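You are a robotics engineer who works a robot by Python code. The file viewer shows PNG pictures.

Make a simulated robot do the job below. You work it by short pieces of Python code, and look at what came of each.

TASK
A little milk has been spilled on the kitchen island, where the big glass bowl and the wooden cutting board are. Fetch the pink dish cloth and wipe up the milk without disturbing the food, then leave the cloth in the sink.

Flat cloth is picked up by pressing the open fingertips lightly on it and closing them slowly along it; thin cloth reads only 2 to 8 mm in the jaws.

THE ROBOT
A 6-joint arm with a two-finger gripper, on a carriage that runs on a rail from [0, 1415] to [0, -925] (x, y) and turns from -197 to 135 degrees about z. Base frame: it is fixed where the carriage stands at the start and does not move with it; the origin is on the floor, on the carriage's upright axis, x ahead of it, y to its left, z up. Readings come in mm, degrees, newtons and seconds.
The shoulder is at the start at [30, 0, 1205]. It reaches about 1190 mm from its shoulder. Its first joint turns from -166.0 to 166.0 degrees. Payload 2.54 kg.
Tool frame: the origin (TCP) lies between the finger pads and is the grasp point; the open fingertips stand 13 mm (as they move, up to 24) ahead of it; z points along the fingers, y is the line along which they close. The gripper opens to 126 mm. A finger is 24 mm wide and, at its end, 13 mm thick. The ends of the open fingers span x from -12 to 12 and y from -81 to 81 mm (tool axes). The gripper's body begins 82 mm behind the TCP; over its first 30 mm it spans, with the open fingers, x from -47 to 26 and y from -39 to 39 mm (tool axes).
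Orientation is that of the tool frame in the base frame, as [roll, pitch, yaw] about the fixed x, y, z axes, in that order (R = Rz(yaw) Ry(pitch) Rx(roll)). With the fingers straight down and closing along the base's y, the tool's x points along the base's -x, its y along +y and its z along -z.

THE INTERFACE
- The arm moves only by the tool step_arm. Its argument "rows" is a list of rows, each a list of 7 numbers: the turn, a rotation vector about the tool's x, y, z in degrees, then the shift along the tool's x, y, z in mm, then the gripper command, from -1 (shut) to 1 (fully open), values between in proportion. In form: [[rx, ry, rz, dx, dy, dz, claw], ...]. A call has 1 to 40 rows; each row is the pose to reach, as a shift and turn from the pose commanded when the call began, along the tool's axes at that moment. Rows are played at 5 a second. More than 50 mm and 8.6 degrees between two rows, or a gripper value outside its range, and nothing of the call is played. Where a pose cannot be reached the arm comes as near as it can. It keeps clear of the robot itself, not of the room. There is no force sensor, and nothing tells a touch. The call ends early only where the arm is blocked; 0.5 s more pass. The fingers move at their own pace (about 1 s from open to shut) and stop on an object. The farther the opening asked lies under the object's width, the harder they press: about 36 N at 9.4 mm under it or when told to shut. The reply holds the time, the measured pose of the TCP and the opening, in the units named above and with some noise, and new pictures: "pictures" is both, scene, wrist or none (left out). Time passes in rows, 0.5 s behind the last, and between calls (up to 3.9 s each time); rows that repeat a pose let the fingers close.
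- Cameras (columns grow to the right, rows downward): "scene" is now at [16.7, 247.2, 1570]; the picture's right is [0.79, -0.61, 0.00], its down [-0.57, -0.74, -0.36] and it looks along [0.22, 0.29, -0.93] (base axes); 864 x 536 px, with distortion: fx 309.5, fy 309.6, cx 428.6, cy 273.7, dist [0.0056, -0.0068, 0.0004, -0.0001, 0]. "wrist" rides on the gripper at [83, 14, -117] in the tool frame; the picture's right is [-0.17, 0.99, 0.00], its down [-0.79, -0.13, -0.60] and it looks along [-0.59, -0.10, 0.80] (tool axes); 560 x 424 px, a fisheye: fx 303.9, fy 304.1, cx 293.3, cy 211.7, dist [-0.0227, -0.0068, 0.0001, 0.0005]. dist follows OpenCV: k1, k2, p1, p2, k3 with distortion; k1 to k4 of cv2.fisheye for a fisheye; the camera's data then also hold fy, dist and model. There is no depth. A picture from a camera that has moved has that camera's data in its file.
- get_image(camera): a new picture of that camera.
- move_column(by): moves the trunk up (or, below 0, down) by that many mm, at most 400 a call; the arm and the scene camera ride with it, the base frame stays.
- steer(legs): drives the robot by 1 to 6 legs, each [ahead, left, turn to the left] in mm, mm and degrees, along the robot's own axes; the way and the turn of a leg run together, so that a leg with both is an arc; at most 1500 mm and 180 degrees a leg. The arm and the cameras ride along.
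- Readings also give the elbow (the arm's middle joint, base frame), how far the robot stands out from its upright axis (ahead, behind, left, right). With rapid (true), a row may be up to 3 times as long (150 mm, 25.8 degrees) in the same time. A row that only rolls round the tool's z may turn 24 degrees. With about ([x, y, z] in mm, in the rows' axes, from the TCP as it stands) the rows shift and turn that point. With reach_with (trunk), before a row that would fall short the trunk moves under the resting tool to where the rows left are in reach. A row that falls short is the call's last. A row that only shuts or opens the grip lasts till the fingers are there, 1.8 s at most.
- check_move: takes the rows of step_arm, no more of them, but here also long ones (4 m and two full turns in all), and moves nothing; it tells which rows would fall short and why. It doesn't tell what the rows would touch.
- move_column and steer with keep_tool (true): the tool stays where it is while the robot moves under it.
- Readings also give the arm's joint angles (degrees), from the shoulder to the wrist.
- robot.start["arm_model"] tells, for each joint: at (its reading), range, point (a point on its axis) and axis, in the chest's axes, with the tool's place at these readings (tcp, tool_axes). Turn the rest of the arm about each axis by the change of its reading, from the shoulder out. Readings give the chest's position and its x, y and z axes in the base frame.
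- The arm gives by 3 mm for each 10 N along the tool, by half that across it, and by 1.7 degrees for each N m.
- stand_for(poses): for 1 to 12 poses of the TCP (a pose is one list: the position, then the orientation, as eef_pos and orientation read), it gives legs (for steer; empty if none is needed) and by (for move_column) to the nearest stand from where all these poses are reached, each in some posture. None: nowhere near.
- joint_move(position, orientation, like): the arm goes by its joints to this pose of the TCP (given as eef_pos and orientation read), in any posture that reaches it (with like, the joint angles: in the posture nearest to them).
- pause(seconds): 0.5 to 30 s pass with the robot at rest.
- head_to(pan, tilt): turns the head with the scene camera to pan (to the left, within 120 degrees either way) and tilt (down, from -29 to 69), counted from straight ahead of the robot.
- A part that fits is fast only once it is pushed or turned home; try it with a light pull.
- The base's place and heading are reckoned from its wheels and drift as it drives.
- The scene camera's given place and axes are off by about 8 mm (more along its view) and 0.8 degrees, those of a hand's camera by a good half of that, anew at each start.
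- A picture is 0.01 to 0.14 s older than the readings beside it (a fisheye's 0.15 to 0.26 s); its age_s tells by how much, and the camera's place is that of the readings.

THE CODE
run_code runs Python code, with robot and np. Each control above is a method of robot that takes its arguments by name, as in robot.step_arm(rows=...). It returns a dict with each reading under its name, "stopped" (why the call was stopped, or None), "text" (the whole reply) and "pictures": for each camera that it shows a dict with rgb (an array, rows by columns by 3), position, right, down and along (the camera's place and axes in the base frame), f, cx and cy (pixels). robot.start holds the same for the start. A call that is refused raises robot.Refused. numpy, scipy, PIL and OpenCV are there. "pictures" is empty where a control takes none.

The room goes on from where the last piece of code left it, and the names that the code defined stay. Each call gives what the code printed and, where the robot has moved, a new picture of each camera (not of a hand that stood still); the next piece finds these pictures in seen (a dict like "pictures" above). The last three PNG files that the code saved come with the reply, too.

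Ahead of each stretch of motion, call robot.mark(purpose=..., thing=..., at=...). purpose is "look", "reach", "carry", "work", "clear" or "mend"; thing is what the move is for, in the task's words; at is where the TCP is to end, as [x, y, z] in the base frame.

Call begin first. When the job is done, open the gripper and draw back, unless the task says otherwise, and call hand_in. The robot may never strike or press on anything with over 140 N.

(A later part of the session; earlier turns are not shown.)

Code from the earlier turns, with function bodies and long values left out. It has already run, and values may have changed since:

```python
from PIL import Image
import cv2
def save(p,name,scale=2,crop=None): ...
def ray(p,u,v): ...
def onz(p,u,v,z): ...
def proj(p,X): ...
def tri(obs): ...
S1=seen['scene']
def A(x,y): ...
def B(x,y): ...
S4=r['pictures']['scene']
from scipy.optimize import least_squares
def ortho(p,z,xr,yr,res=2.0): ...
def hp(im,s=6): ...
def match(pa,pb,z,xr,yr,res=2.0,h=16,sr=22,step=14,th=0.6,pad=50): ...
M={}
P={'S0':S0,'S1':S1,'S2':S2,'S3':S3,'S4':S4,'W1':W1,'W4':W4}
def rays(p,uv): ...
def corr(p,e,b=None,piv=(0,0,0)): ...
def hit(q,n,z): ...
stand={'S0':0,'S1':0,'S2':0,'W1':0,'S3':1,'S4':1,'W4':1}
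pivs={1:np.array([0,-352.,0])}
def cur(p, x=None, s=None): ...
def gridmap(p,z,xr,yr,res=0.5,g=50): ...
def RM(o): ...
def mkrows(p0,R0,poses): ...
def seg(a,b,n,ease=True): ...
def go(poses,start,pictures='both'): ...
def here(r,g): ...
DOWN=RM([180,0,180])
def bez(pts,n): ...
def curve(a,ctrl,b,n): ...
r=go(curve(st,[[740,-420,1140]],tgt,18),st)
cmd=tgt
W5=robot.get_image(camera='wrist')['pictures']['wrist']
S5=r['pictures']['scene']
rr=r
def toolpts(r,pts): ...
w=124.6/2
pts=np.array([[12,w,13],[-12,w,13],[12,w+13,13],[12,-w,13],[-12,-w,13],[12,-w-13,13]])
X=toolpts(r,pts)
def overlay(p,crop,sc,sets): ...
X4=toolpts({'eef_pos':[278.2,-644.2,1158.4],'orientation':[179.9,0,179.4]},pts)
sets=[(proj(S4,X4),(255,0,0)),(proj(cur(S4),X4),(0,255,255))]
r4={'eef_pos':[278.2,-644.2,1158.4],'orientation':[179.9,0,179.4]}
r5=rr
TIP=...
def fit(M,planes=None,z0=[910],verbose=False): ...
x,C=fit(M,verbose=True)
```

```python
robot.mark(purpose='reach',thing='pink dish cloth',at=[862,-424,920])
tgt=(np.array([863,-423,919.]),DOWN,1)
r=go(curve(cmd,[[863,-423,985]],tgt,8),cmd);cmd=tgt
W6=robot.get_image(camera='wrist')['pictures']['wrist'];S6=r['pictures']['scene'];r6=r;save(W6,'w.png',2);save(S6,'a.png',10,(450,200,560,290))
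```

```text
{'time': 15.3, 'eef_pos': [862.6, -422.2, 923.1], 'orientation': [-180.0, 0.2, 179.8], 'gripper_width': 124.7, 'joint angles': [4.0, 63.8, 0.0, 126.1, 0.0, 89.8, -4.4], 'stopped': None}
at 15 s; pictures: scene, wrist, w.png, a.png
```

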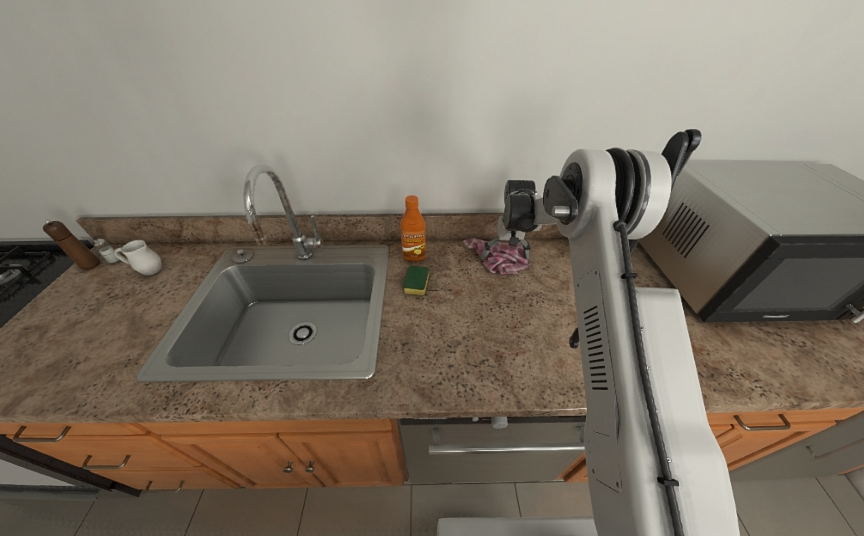

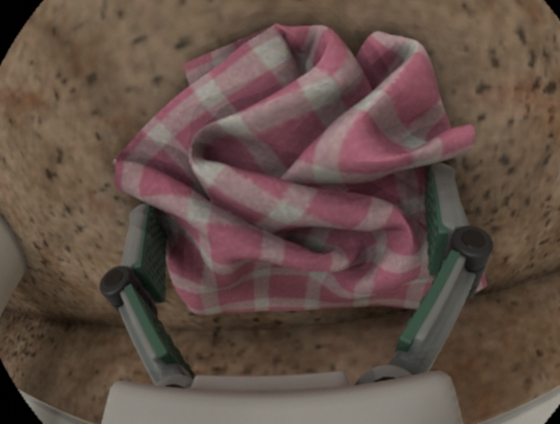

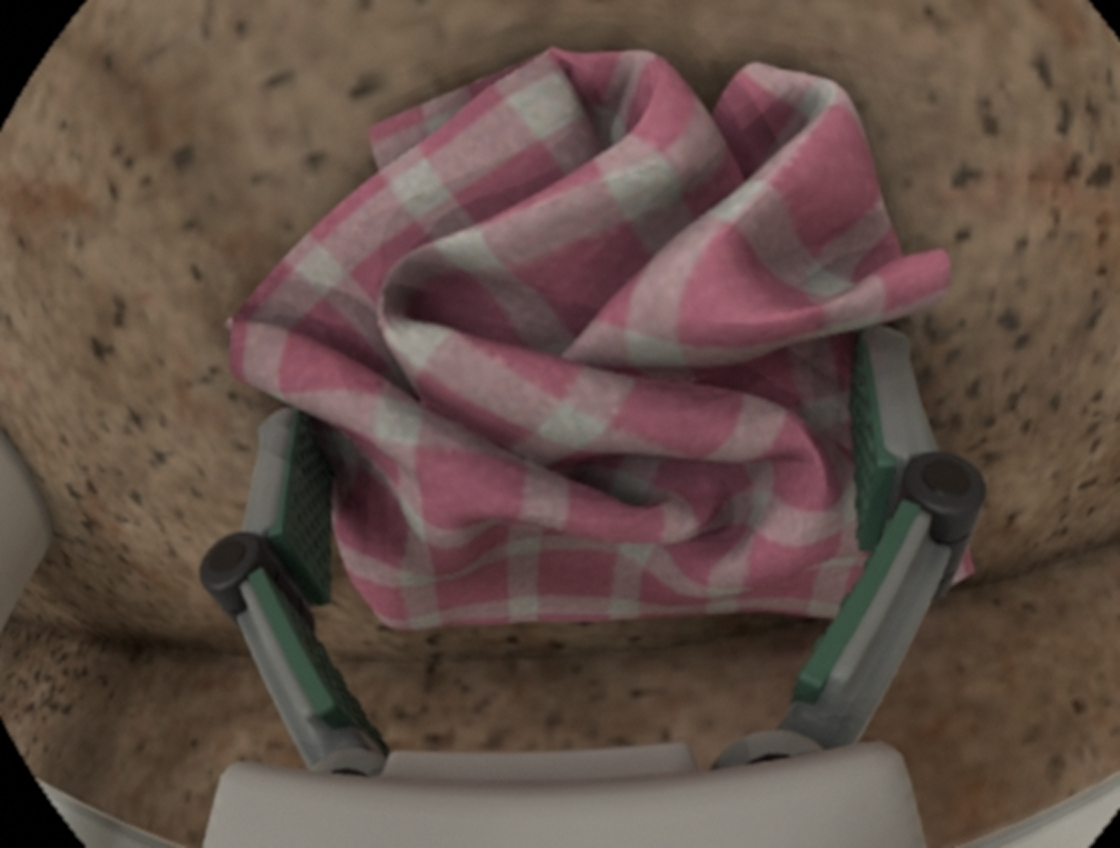

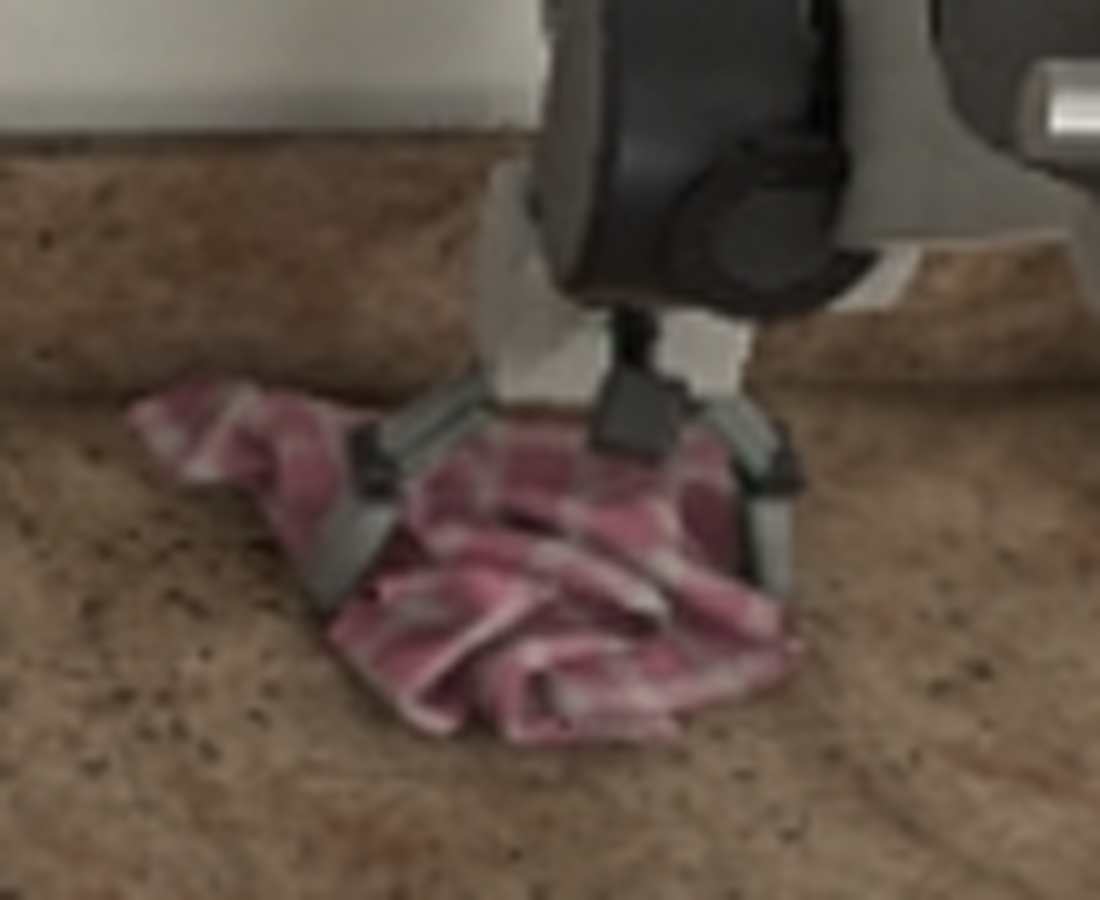

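```python
P['W6']=W6;stand['W6']=1
for a,b,xr,yr in [('W6','W5',(790,880),(-590,-525)),('W6','W5',(790,860),(-322,-270))]:
    m=match(cur(P[a]),cur(P[b]),908,xr,yr,res=1,step=10,sr=10,th=0.55)
    M[(a,b,xr,yr)]=m
    print(a,b,len(m),np.median(m[:,6:8],0) if len(m) else None, m[:,6:8].std(0) if len(m) else None)
x,C=fit(M);XC=x
rq=robot.get_image(camera='scene');print(rq['text'])
```

```text
W6 W5 61 [2.2 4.9] [0.6 0.5]
W6 W5 31 [ 2.6 -1.8] [0.5 0.4]
scene [ 0.76  0.07  0.22 -2.73 -7.17 -1.66] [0.07 0.07 0.08 0.82 1.22 1.24]
wrist [ 0.06  0.42 -0.41  1.89 -4.1   7.98] [0.09 0.1  0.08 0.65 0.77 1.51]
z [907.03] [1.58]
base [ 0.22 -0.58 -0.01] tip [11.88 71.68 12.23 79.86]
tipres [ 1.11 -0.18  0.48 -0.89  0.34  0.3   0.06  0.23  1.09  0.5   0.58 -0.2
 -0.46 -0.33 -0.19  0.11  0.4   0.23  0.23  0.46]
S0 [ 0.02 -0.01  0.02  0.17 -0.16  0.85]
S1 [-0.03  0.04  0.02  0.05  0.12 -0.54]
S2 [ 0.06 -0.05 -0.03 -0.03 -0.13  0.17]
S3 [ 0.05 -0.04 -0.02 -0.   -0.14  0.14]
S4 [-0.03  0.04  0.   -0.3   0.05 -0.57]
S5 [-0.03  0.03  0.02  0.05  0.07 -0.06]
W1 [-0.01  0.11  0.06 -0.44 -0.25  0.67]
W4 [-0.1  -0.01 -0.01 -0.    0.06  0.81]
W5 [ 0.13 -0.1  -0.11 -0.03  0.15 -3.54]
W6 [-0.01  0.06 -0.    0.61 -0.26  2.38]
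taken
at 15 s; pictures: none, as the robot has not moved
```

```python
robot.mark(purpose='reach',thing='pink dish cloth',at=[863,-423,931])
def tipz(w): return 24-11*((w-25)/101)**2
poses=[];gs=np.linspace(1,-1,14)[1:]
for i,g in enumerate(gs):
    wlag=min(126,(g+1)*63+6)
    poses.append((np.array([863,-423,919.5+tipz(wlag)-13]),DOWN,float(g)))
poses+= [poses[-1]]*2
r=go(poses,cmd);cmd=poses[-1];print(cmd[0])
save(r['pictures']['wrist'],'w.png',2);save(r['pictures']['scene'],'a.png',10,(450,200,560,290))
```

```text
{'time': 34.8, 'eef_pos': [862.0, -422.3, 934.1], 'orientation': [-180.0, 0.3, 179.8], 'gripper_width': 3.8, 'joint angles': [4.0, 62.9, 0.0, 125.5, 0.1, 89.7, -4.4], 'stopped': None}
[ 863.  -423.   930.1]
at 35 s; pictures: scene, wrist, w.png, a.png
```

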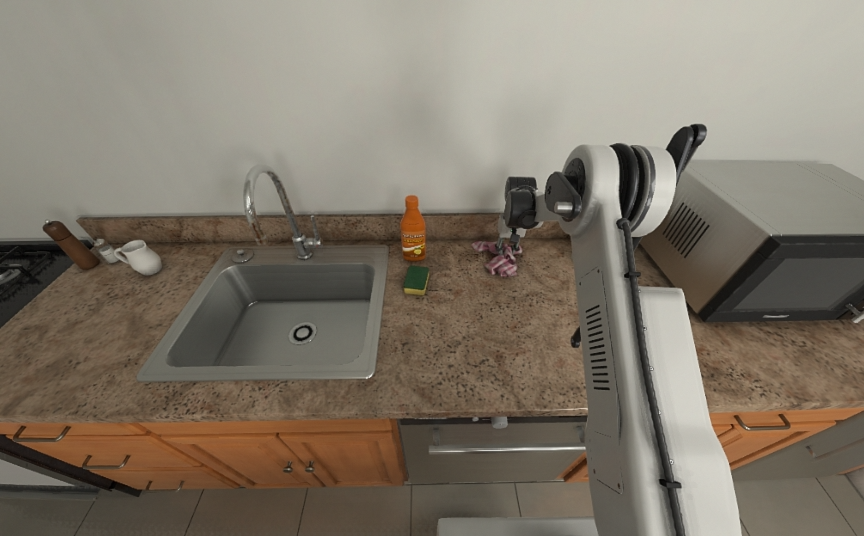

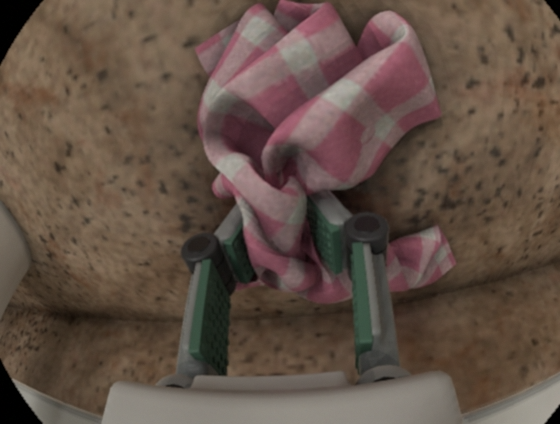

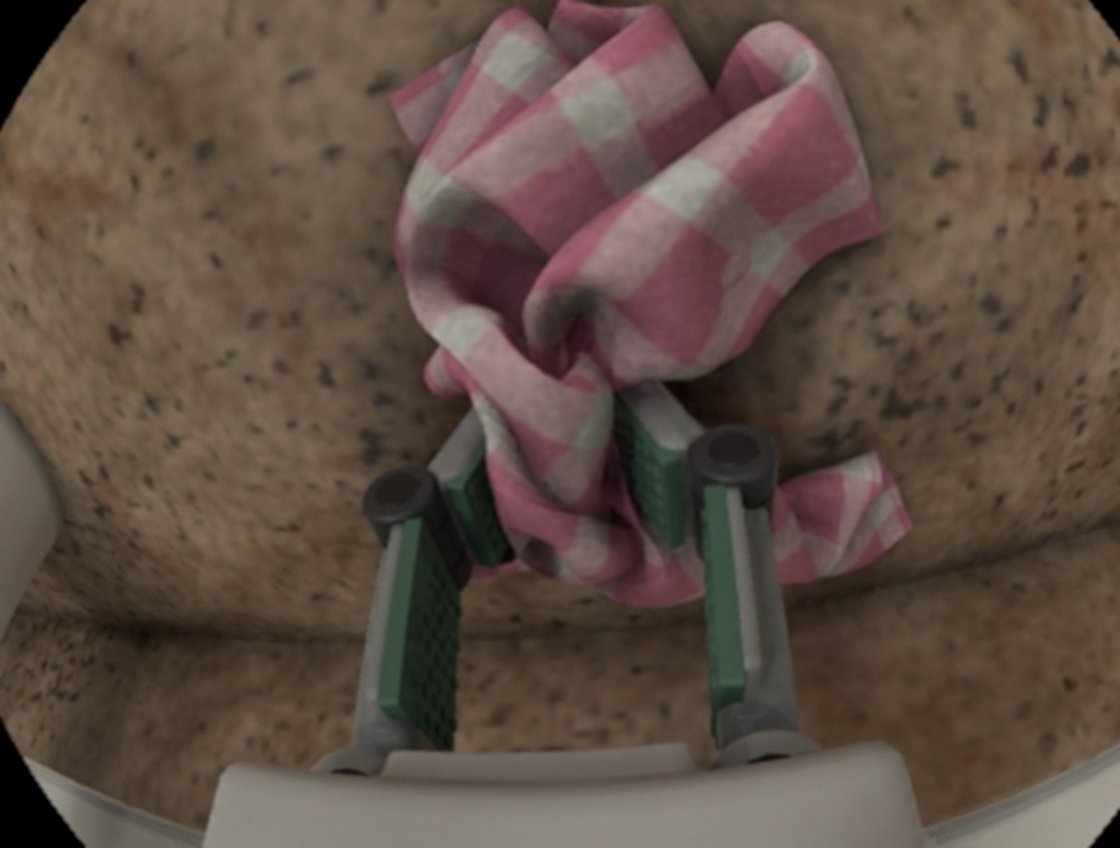

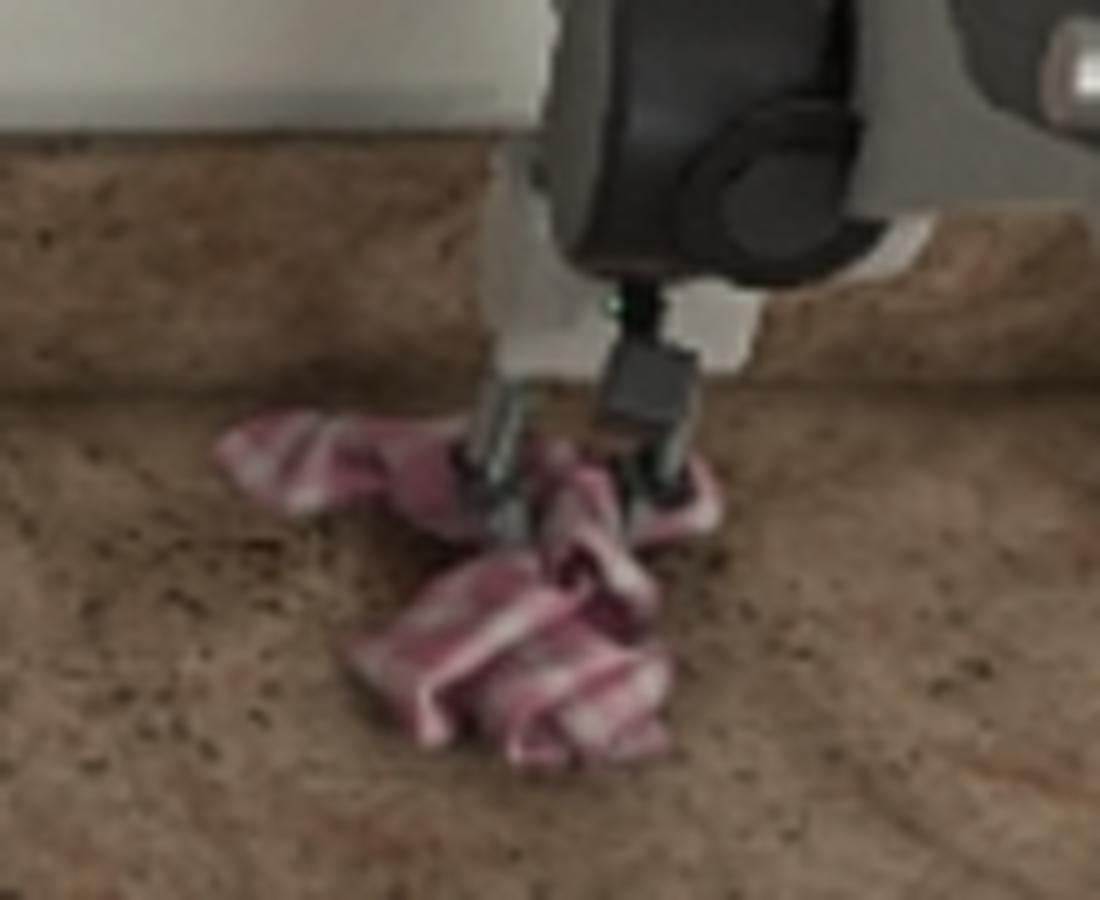

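```python
robot.mark(purpose='carry',thing='pink dish cloth',at=[480,-420,1170])
tgt=(np.array([480,-420,1170.]),DOWN,-1)
poses=curve(cmd,[[863,-423,1130],[780,-422,1170]],tgt,17)
print(robot.check_move(rows=mkrows(cmd[0],cmd[1],poses))['text'])
r=go(poses,cmd);cmd=tgt
W7=robot.get_image(camera='wrist')['pictures']['wrist'];S7=robot.get_image(camera='scene')['pictures']['scene'];r7=r
save(W7,'w.png',2);save(S7,'a.png',5,(480,200,700,400))
print('spout',tri([(cur(S4),259,242),(cur(S1),337,226)]))
```

```text
every row is in reach
{'time': 38.7, 'eef_pos': [477.9, -419.3, 1168.8], 'orientation': [-179.9, 0.3, 179.8], 'gripper_width': 3.8, 'joint angles': [7.3, 2.5, 0.0, 126.6, -0.1, 89.6, -7.7], 'stopped': None}
spout (array([ 695.2,  264.7, 1120.9]), [array([0. , 0.5]), array([-0.1, -0.5])])
at 40 s; pictures: scene, wrist, w.png, a.png
```

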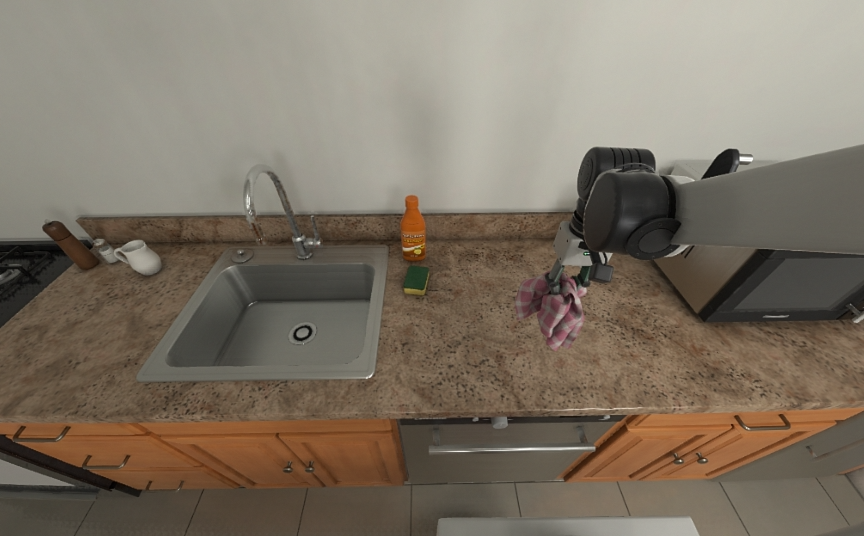

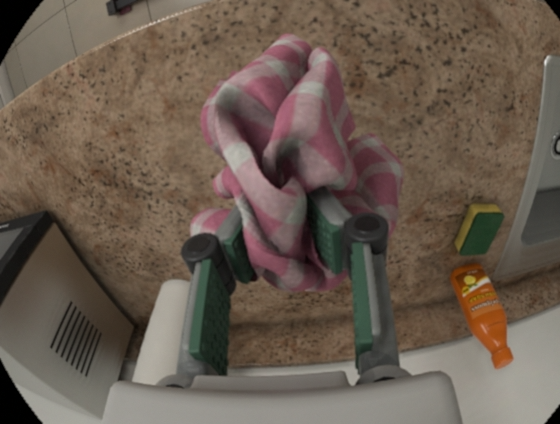

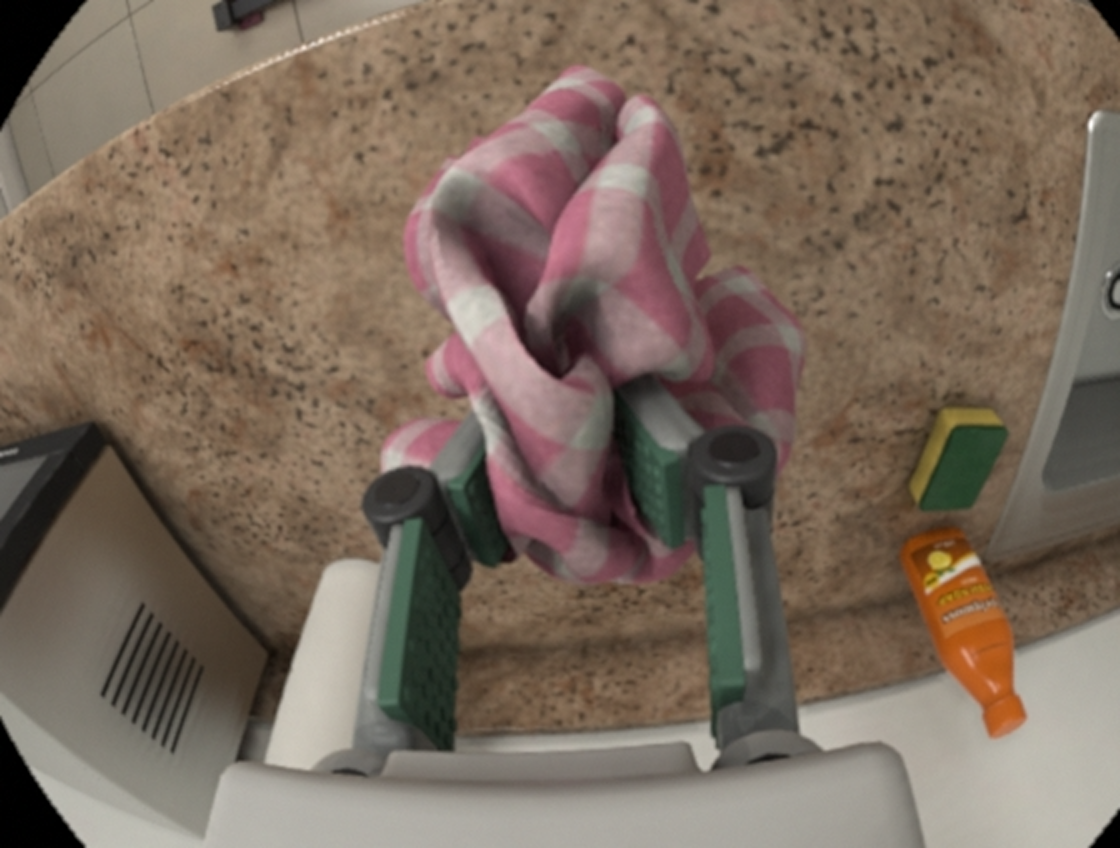

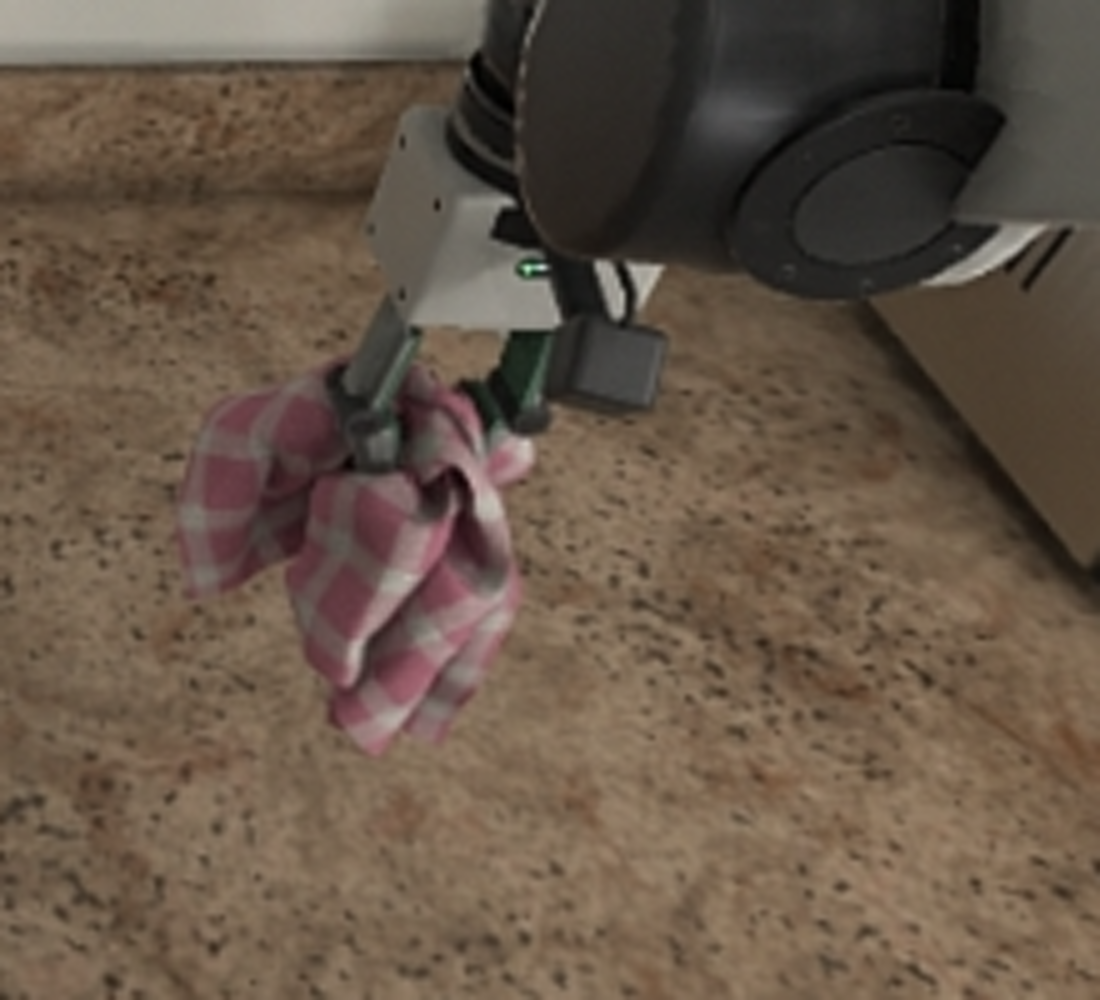

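```python
def intool(r,X): return RM(r['orientation']).inv().apply(X-np.array(r['eef_pos']))
for a,b in [((375,750),(600,75)),((435,740),(570,70)),((350,680),(640,98)),((195,595),(735,268)),((505,585),(450,180))]:
    X,e=tri([(cur(S7),480+a[0]/5-.4,200+a[1]/5-.4),(cur(W7),b[0]/2,b[1]/2)]);print(intool(r7,X),e)
robot.mark(purpose='carry',thing='pink dish cloth',at=[-478,330,1170])
r=robot.steer(legs=[[0,612,0],[0,0,-179.3]]);print(r['text'])
S8=robot.get_image(camera='scene')['pictures']['scene'];W8=robot.get_image(camera='wrist')['pictures']['wrist'];r8=r
save(S8,'a.png',2);save(W8,'w.png',2)
```

```text
[71.8 16.2 93.3] [array([-1.8, -1.1]), array([-5. , -2.9])]
[78.3  4.8 72.4] [array([-3.8, -2.2]), array([-11.3,  -6.1])]
[63.2 28.4 61.7] [array([0.1, 0.1]), array([0.3, 0.2])]
[-13.4  61.1 109.9] [array([0.3, 0.5]), array([0.8, 1.2])]
[ 59.4 -14.1   7.9] [array([-0., -0.]), array([-0.2, -0.1])]
time: 50.7
eef_pos: [-481.6, 292.3, 1169.7]
orientation: [180.0, 0.2, 2.2]
gripper_width: 3.8
joint angles: [7.4, 2.6, 0.0, 126.6, 0.1, 89.8, -8.1]
elbow: [-46.0, 247.9, 1650.4]
trunk travel left (down, up): [-425.0, 65.0]
robot x, y, heading: [-0.8, 249.7, -178.4]
stands out: [525.0, 238.0, 1406.0, 1400.0]
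chest position: [0.2, 247.8, 1205.2]
chest axes: [[-0.9996, -0.0281, 0.0], [0.0281, -0.9996, 0.0], [0.0, 0.0, 1.0]]
head pan, tilt: [-0.1, 45.0]
at 52 s; pictures: scene, wrist, a.png, w.png
```

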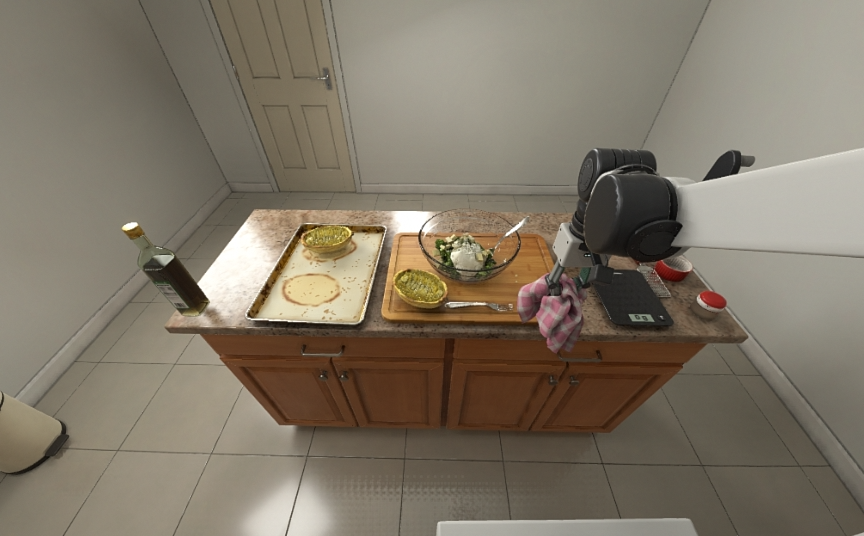

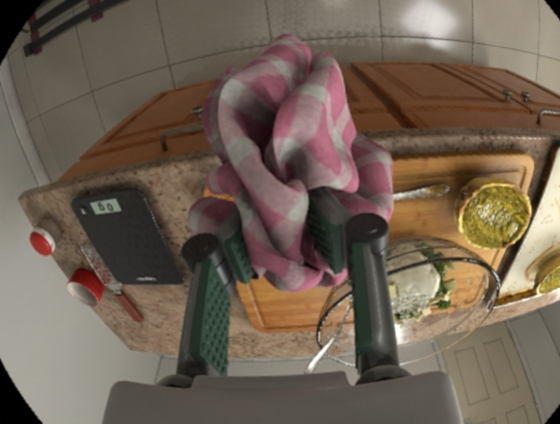

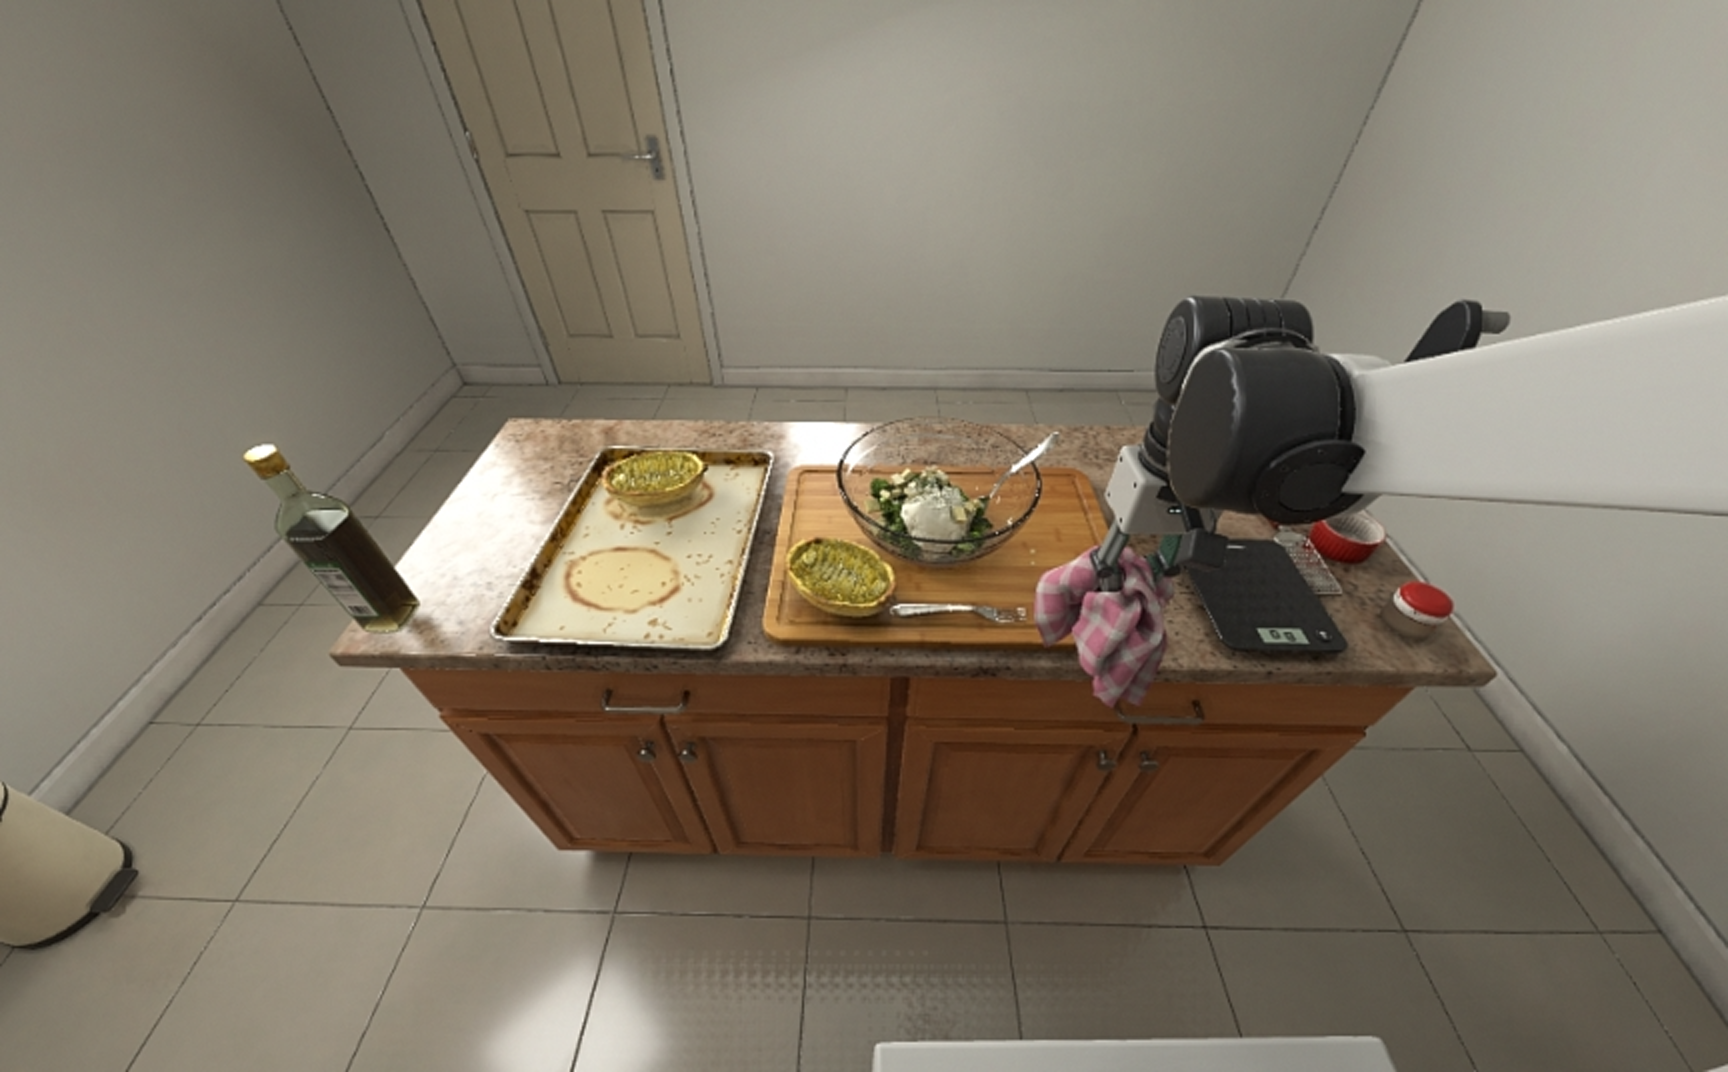

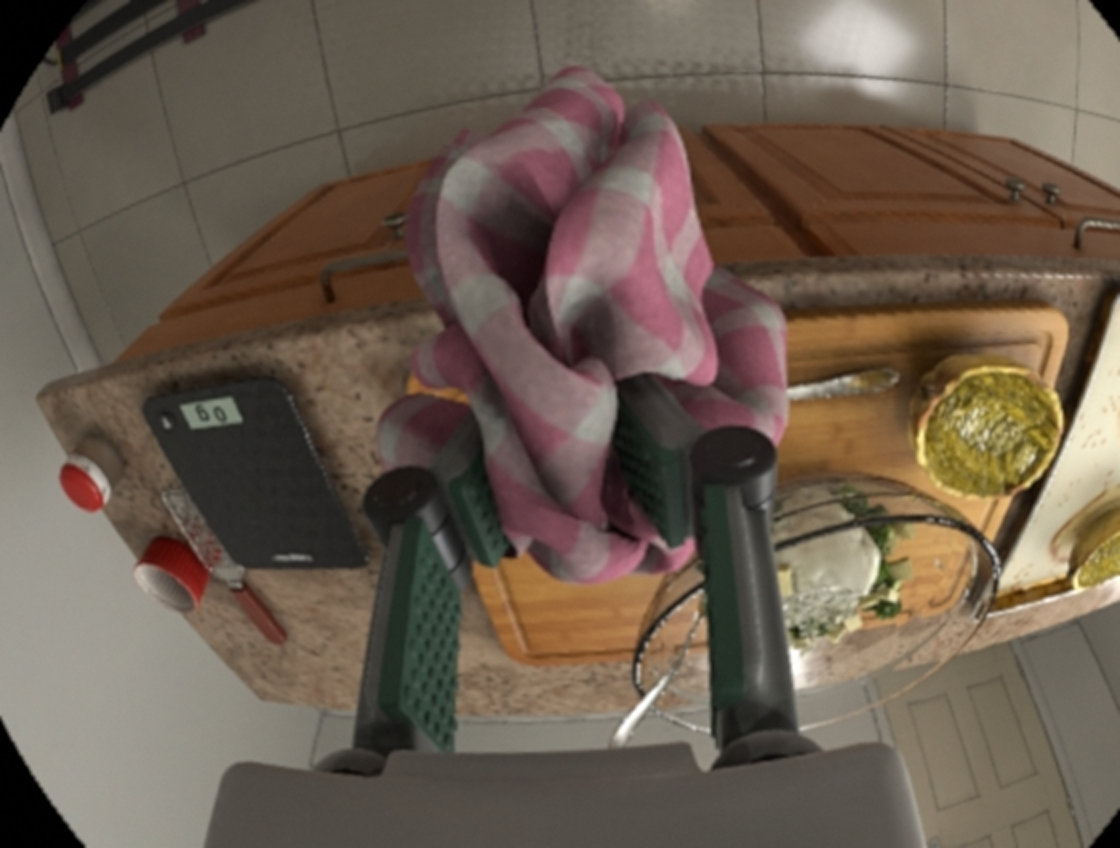

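```python
P['S8']=S8;P['W8']=W8;stand['S8']=2;stand['W8']=2;pivs[2]=np.array([0,249.,0])
xr=(-1000,-520);yr=(-250,620)
ims=[gridmap(q,930,xr,yr,res=1) for q in (C['S2'],C['S3'],cur(S8),cur(W8))]
Image.fromarray(np.vstack([np.hstack(ims[:2]),np.hstack(ims[2:])])).save('o.png')
```

```text
at 52 s; pictures: o.png
```

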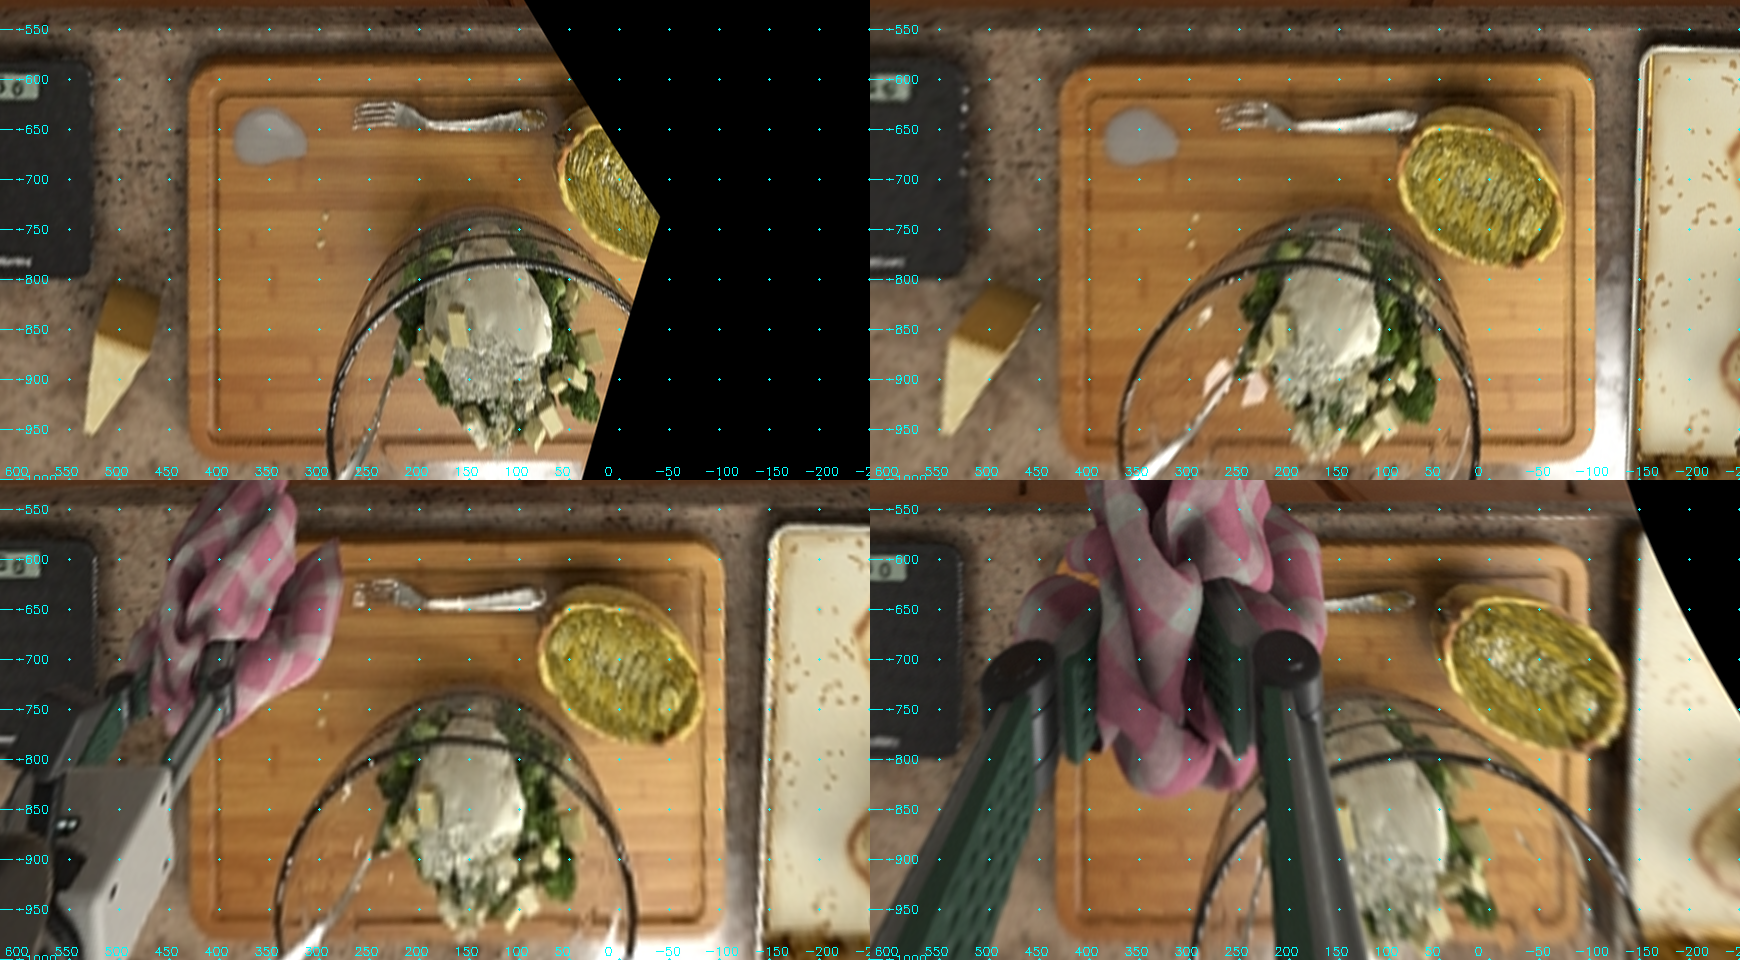

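```python
planes={}
for a,b,z,xr,yr,pl in [('S2','S3',930,(-930,-610),(350,410),1),('S2','S3',930,(-760,-660),(290,350),1),('S8','S3',930,(-950,-810),(-75,-40),1),('S8','S3',930,(-950,-900),(385,410),1),('S8','W8',930,(-615,-600),(-70,0),1),('S2','S3',908,(-1000,-880),(580,640),2),('S2','S3',908,(-760,-570),(460,490),2),('S8','W8',908,(-1000,-900),(480,620),2),('S8','S2',908,(-660,-570),(790,830),2)]:
    m=match(cur(P[a]),cur(P[b]),z,xr,yr,res=1.5,h=14,step=12,sr=9,th=0.65)
    k=(a,b,xr,yr);M[k]=m;planes[k]=pl
    print(a,b,len(m),np.median(m[:,6:8],0) if len(m) else None, m[:,6:8].std(0) if len(m) else None)
x,C=fit(M,planes,z0=[909,930,909],verbose=True);XC=x
# bowl rim
from scipy.optimize import minimize
rim={'S8':[(838,478),(870,432),(935,419),(1000,432),(1041,490),(1010,530),(940,542),(870,522)],'S3':[(298,610),(340,540),(420,497),(510,488),(558,525),(530,590),(450,645),(350,660)]}
def fr(v):
    return np.concatenate([np.linalg.norm(hit(C[n],rays(P[n],np.array(u)/2.),v[2])[:,:2]-v[:2],axis=1)-v[3] for n,u in rim.items()])
s=least_squares(fr,[-830,135,1040,150]);print('rim',s.x,s.fun)
print('spoon',tri([(C['S8'],528.5,217),(C['S3'],257,227),(C['S2'],119.5,314)]))
```

```text
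S2 S3 58 [-0.7 -1.3] [0.4 1. ]
S2 S3 24 [-0.6 -0.7] [0.4 0.6]
S8 S3 16 [-0.3 -0.2] [0.6 0.9]
S8 S3 3 [-1.4 -0.1] [0.2 0.1]
S8 W8 4 [-3.2  3.3] [0.3 4.3]
S2 S3 22 [-0.9  0.4] [0.4 0.4]
S2 S3 15 [-0.6  0.1] [2.3 3. ]
S8 W8 0 None None
S8 S2 13 [-0.4 -0.4] [1.1 3.8]
scene [ 0.77  0.06  0.22 -2.75 -7.36 -1.64] [0.07 0.07 0.07 0.79 1.18 1.19]
wrist [ 0.08  0.41 -0.41  1.86 -4.15  8.06] [0.09 0.09 0.08 0.65 0.76 1.49]
z [906.95 927.11 907.71] [1.57 3.04 3.41]
base [ 0.27 -0.6  -0.01 -0.14  2.07  0.09] tip [11.88 71.66 12.25 79.86]
tipres [ 1.1  -0.17  0.47 -0.86  0.37  0.32  0.07  0.24  1.06  0.52  0.54 -0.18
 -0.46 -0.32 -0.2   0.12  0.38  0.22  0.24  0.45]
S0 [ 0.02 -0.01  0.02  0.19 -0.13  0.85]
S1 [-0.04  0.04  0.02  0.02  0.18 -0.52]
S2 [ 0.07 -0.04 -0.01 -0.06 -0.21  0.04]
S3 [ 0.04 -0.04 -0.02  0.06 -0.15  0.13]
S4 [-0.04  0.04 -0.   -0.29  0.12 -0.56]
S5 [-0.04  0.03  0.02  0.06  0.11 -0.07]
S8 [ 0.05 -0.02 -0.01 -0.04 -0.13  0.12]
W1 [-0.02  0.12  0.07 -0.42 -0.17  0.66]
W4 [-0.11  0.   -0.   -0.01  0.11  0.78]
W5 [ 0.12 -0.1  -0.1   0.01  0.2  -3.54]
W6 [-0.02  0.07  0.    0.64 -0.23  2.37]
W8 [ 0.03 -0.02 -0.03 -0.1  -0.21  0.05]
S4 S1 249 [0.08 0.08]
S4 W4 230 [0.23 0.25]
S1 W1 200 [0.22 0.23]
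W1 W4 119 [0.13 0.13]
S0 S1 108 [0.1  0.12]
S0 S4 70 [0.13 0.09]
S0 S1 70 [0.14 0.09]
S2 S0 40 [0.1  0.14]
S3 S0 63 [0.14 0.13]
W5 S4 8 [0.4  0.44]
W5 S4 33 [0.17 0.33]
W5 S4 22 [0.16 0.58]
W5 W4 8 [0.34 0.71]
W5 W1 4 [1.13 0.48]
S5 S4 42 [0.03 0.06]
W6 W5 61 [0.14 0.16]
W6 W5 31 [0.18 0.22]
S2 S3 58 [0.26 0.34]
S2 S3 24 [0.18 0.44]
S8 S3 16 [0.49 0.22]
S8 S3 3 [0.59 0.18]
S8 W8 4 [0.26 4.15]
S2 S3 22 [0.23 0.32]
S2 S3 15 [0.15 0.29]
S8 S2 13 [0.31 0.22]
rim [-811.6  147.2 1042.4  151.5] [-0.  -2.  -3.6  2.6 -2.2 -0.2 -1.6  0.2 -2.8  0.6  3.3  2.1 -1.4 -2.5
  4.5  3.1]
spoon (array([-827.4,  310.3, 1102.8]), [array([-0.7,  0.2]), array([ 0.4, -0.3]), array([ 0.1, -0.4])])
at 52 s; pictures: none, as the robot has not moved
```

```python
robot.mark(purpose='carry',thing='pink dish cloth',at=[-662,450,1070])
cmd=here(r8,-1)
R90=RM([180,0,92])
tgt=(np.array([-662,450,1070.]),R90,-1)
poses=curve(cmd,[[-600,430,1165]],tgt,15)
print(robot.check_move(rows=mkrows(cmd[0],cmd[1],poses+[([-662,380,975],R90,-1),([-662,330,952],R90,-1)]))['text'])
r=go(poses,cmd);cmd=tgt;r9=r
S9=robot.get_image(camera='scene')['pictures']['scene'];W9=robot.get_image(camera='wrist')['pictures']['wrist']
save(S9,'a.png',6,(460,170,680,350));save(W9,'w.png',2)
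```

```text
every row is in reach
{'time': 56.0, 'eef_pos': [-660.0, 449.9, 1068.8], 'orientation': [179.9, 0.0, 91.8], 'gripper_width': 3.8, 'joint angles': [19.4, 34.1, 0.0, 130.8, 0.0, 90.1, -109.6], 'stopped': None}
at 57 s; pictures: scene, wrist, a.png, w.png
```

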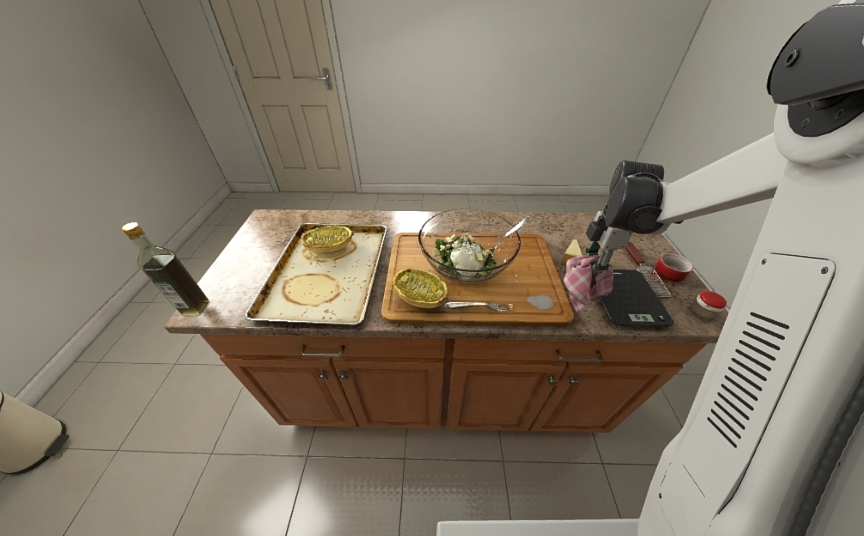

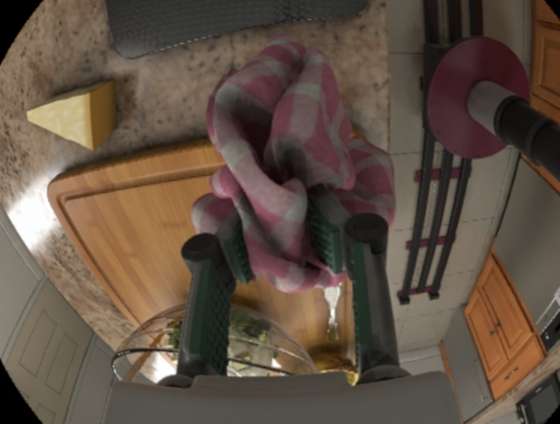

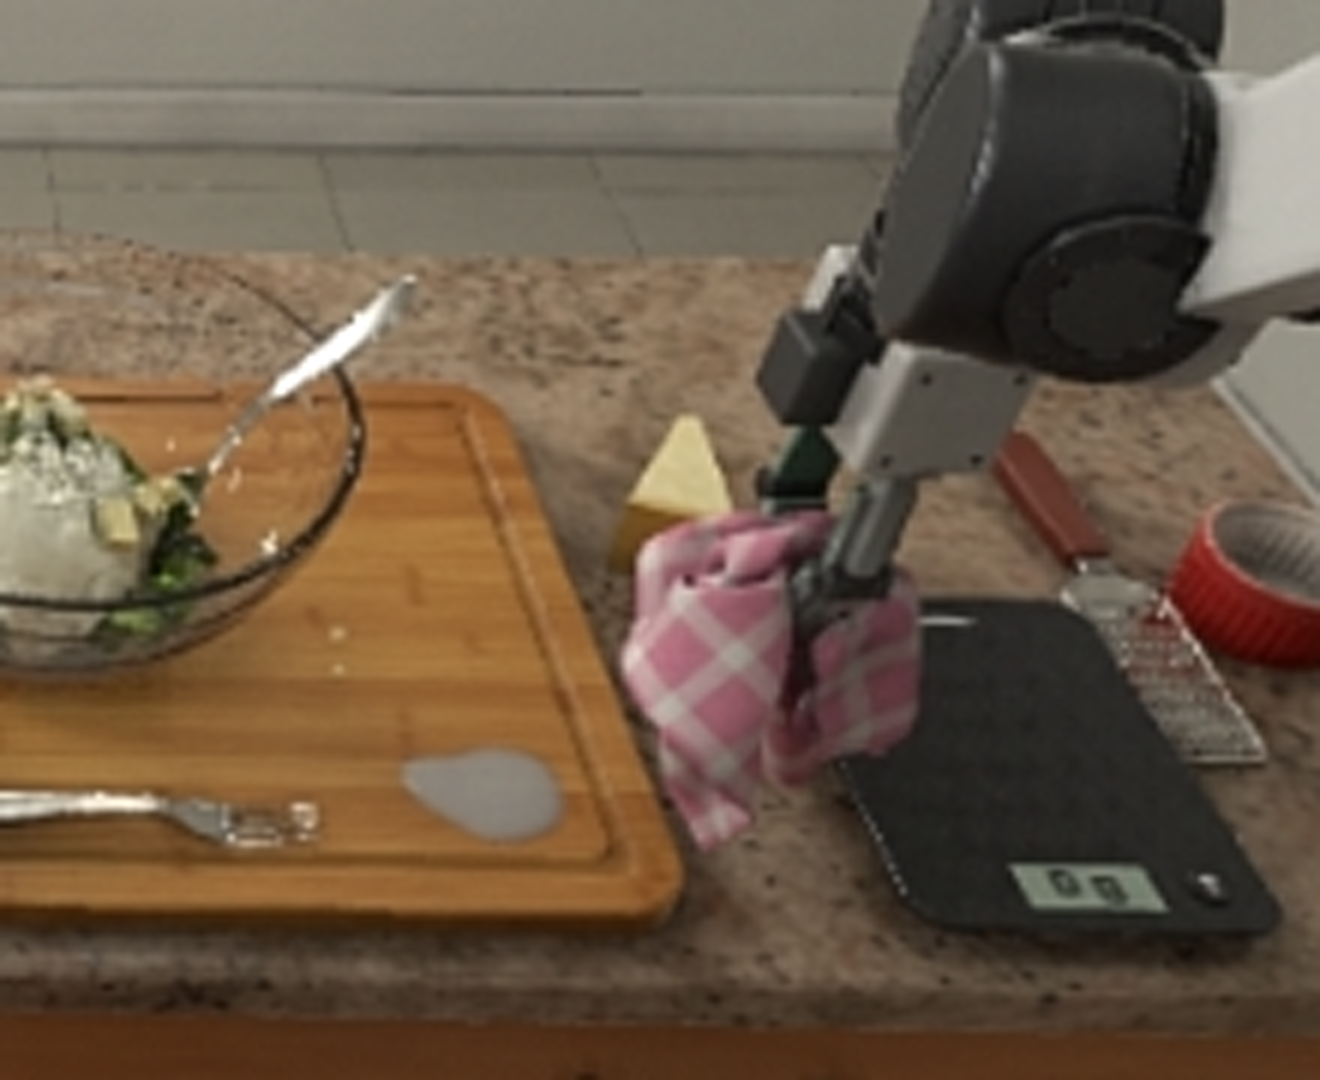

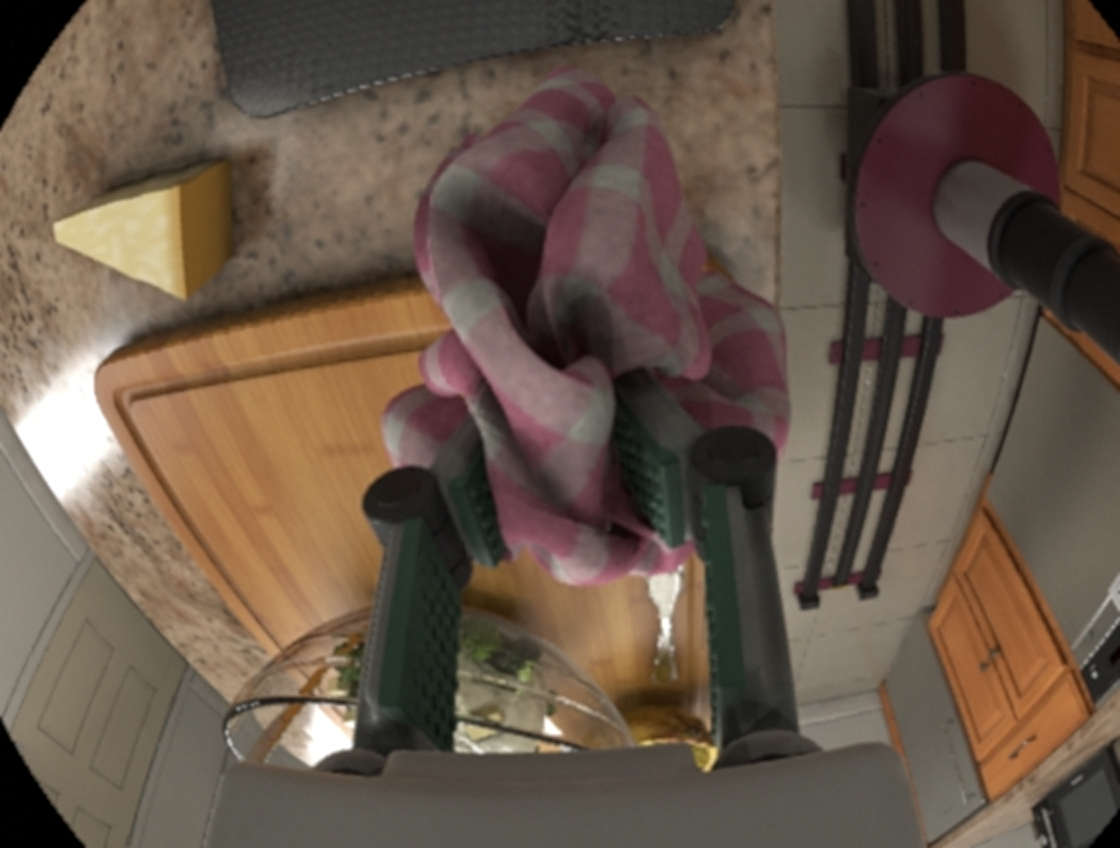

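```python
def drawtool(p,r,crop,sc):
    q=cur(p)
    body=toolpts(r,[[a,b,c] for a in(-47,26) for b in(-39,39) for c in(-82,)])
    return overlay(p,crop,sc,[(proj(q,body),(255,0,0)),(proj(q,toolpts(r,[[83,14,-117]])),(0,255,0)),(proj(q,toolpts(r,[[0,0,0],[0,0,24]])),(0,255,255)),(proj(q,toolpts(r,[[72,16,93],[63,28,62],[-13,61,110],[59,-14,8]])),(255,255,0))])
Image.fromarray(np.hstack([drawtool(S9,r9,(545,150,685,330),6),drawtool(S7,r7,(505,180,645,360),6)])).save('a.png')
print(W9['position'])
Image.fromarray(np.hstack([gridmap(cur(q),930,(-900,-520),(200,600),res=.5) for q in (S9,W9)])).save('o.png')
```

```text
[-649.9  532.1 1186.5]
at 57 s; pictures: a.png, o.png
```

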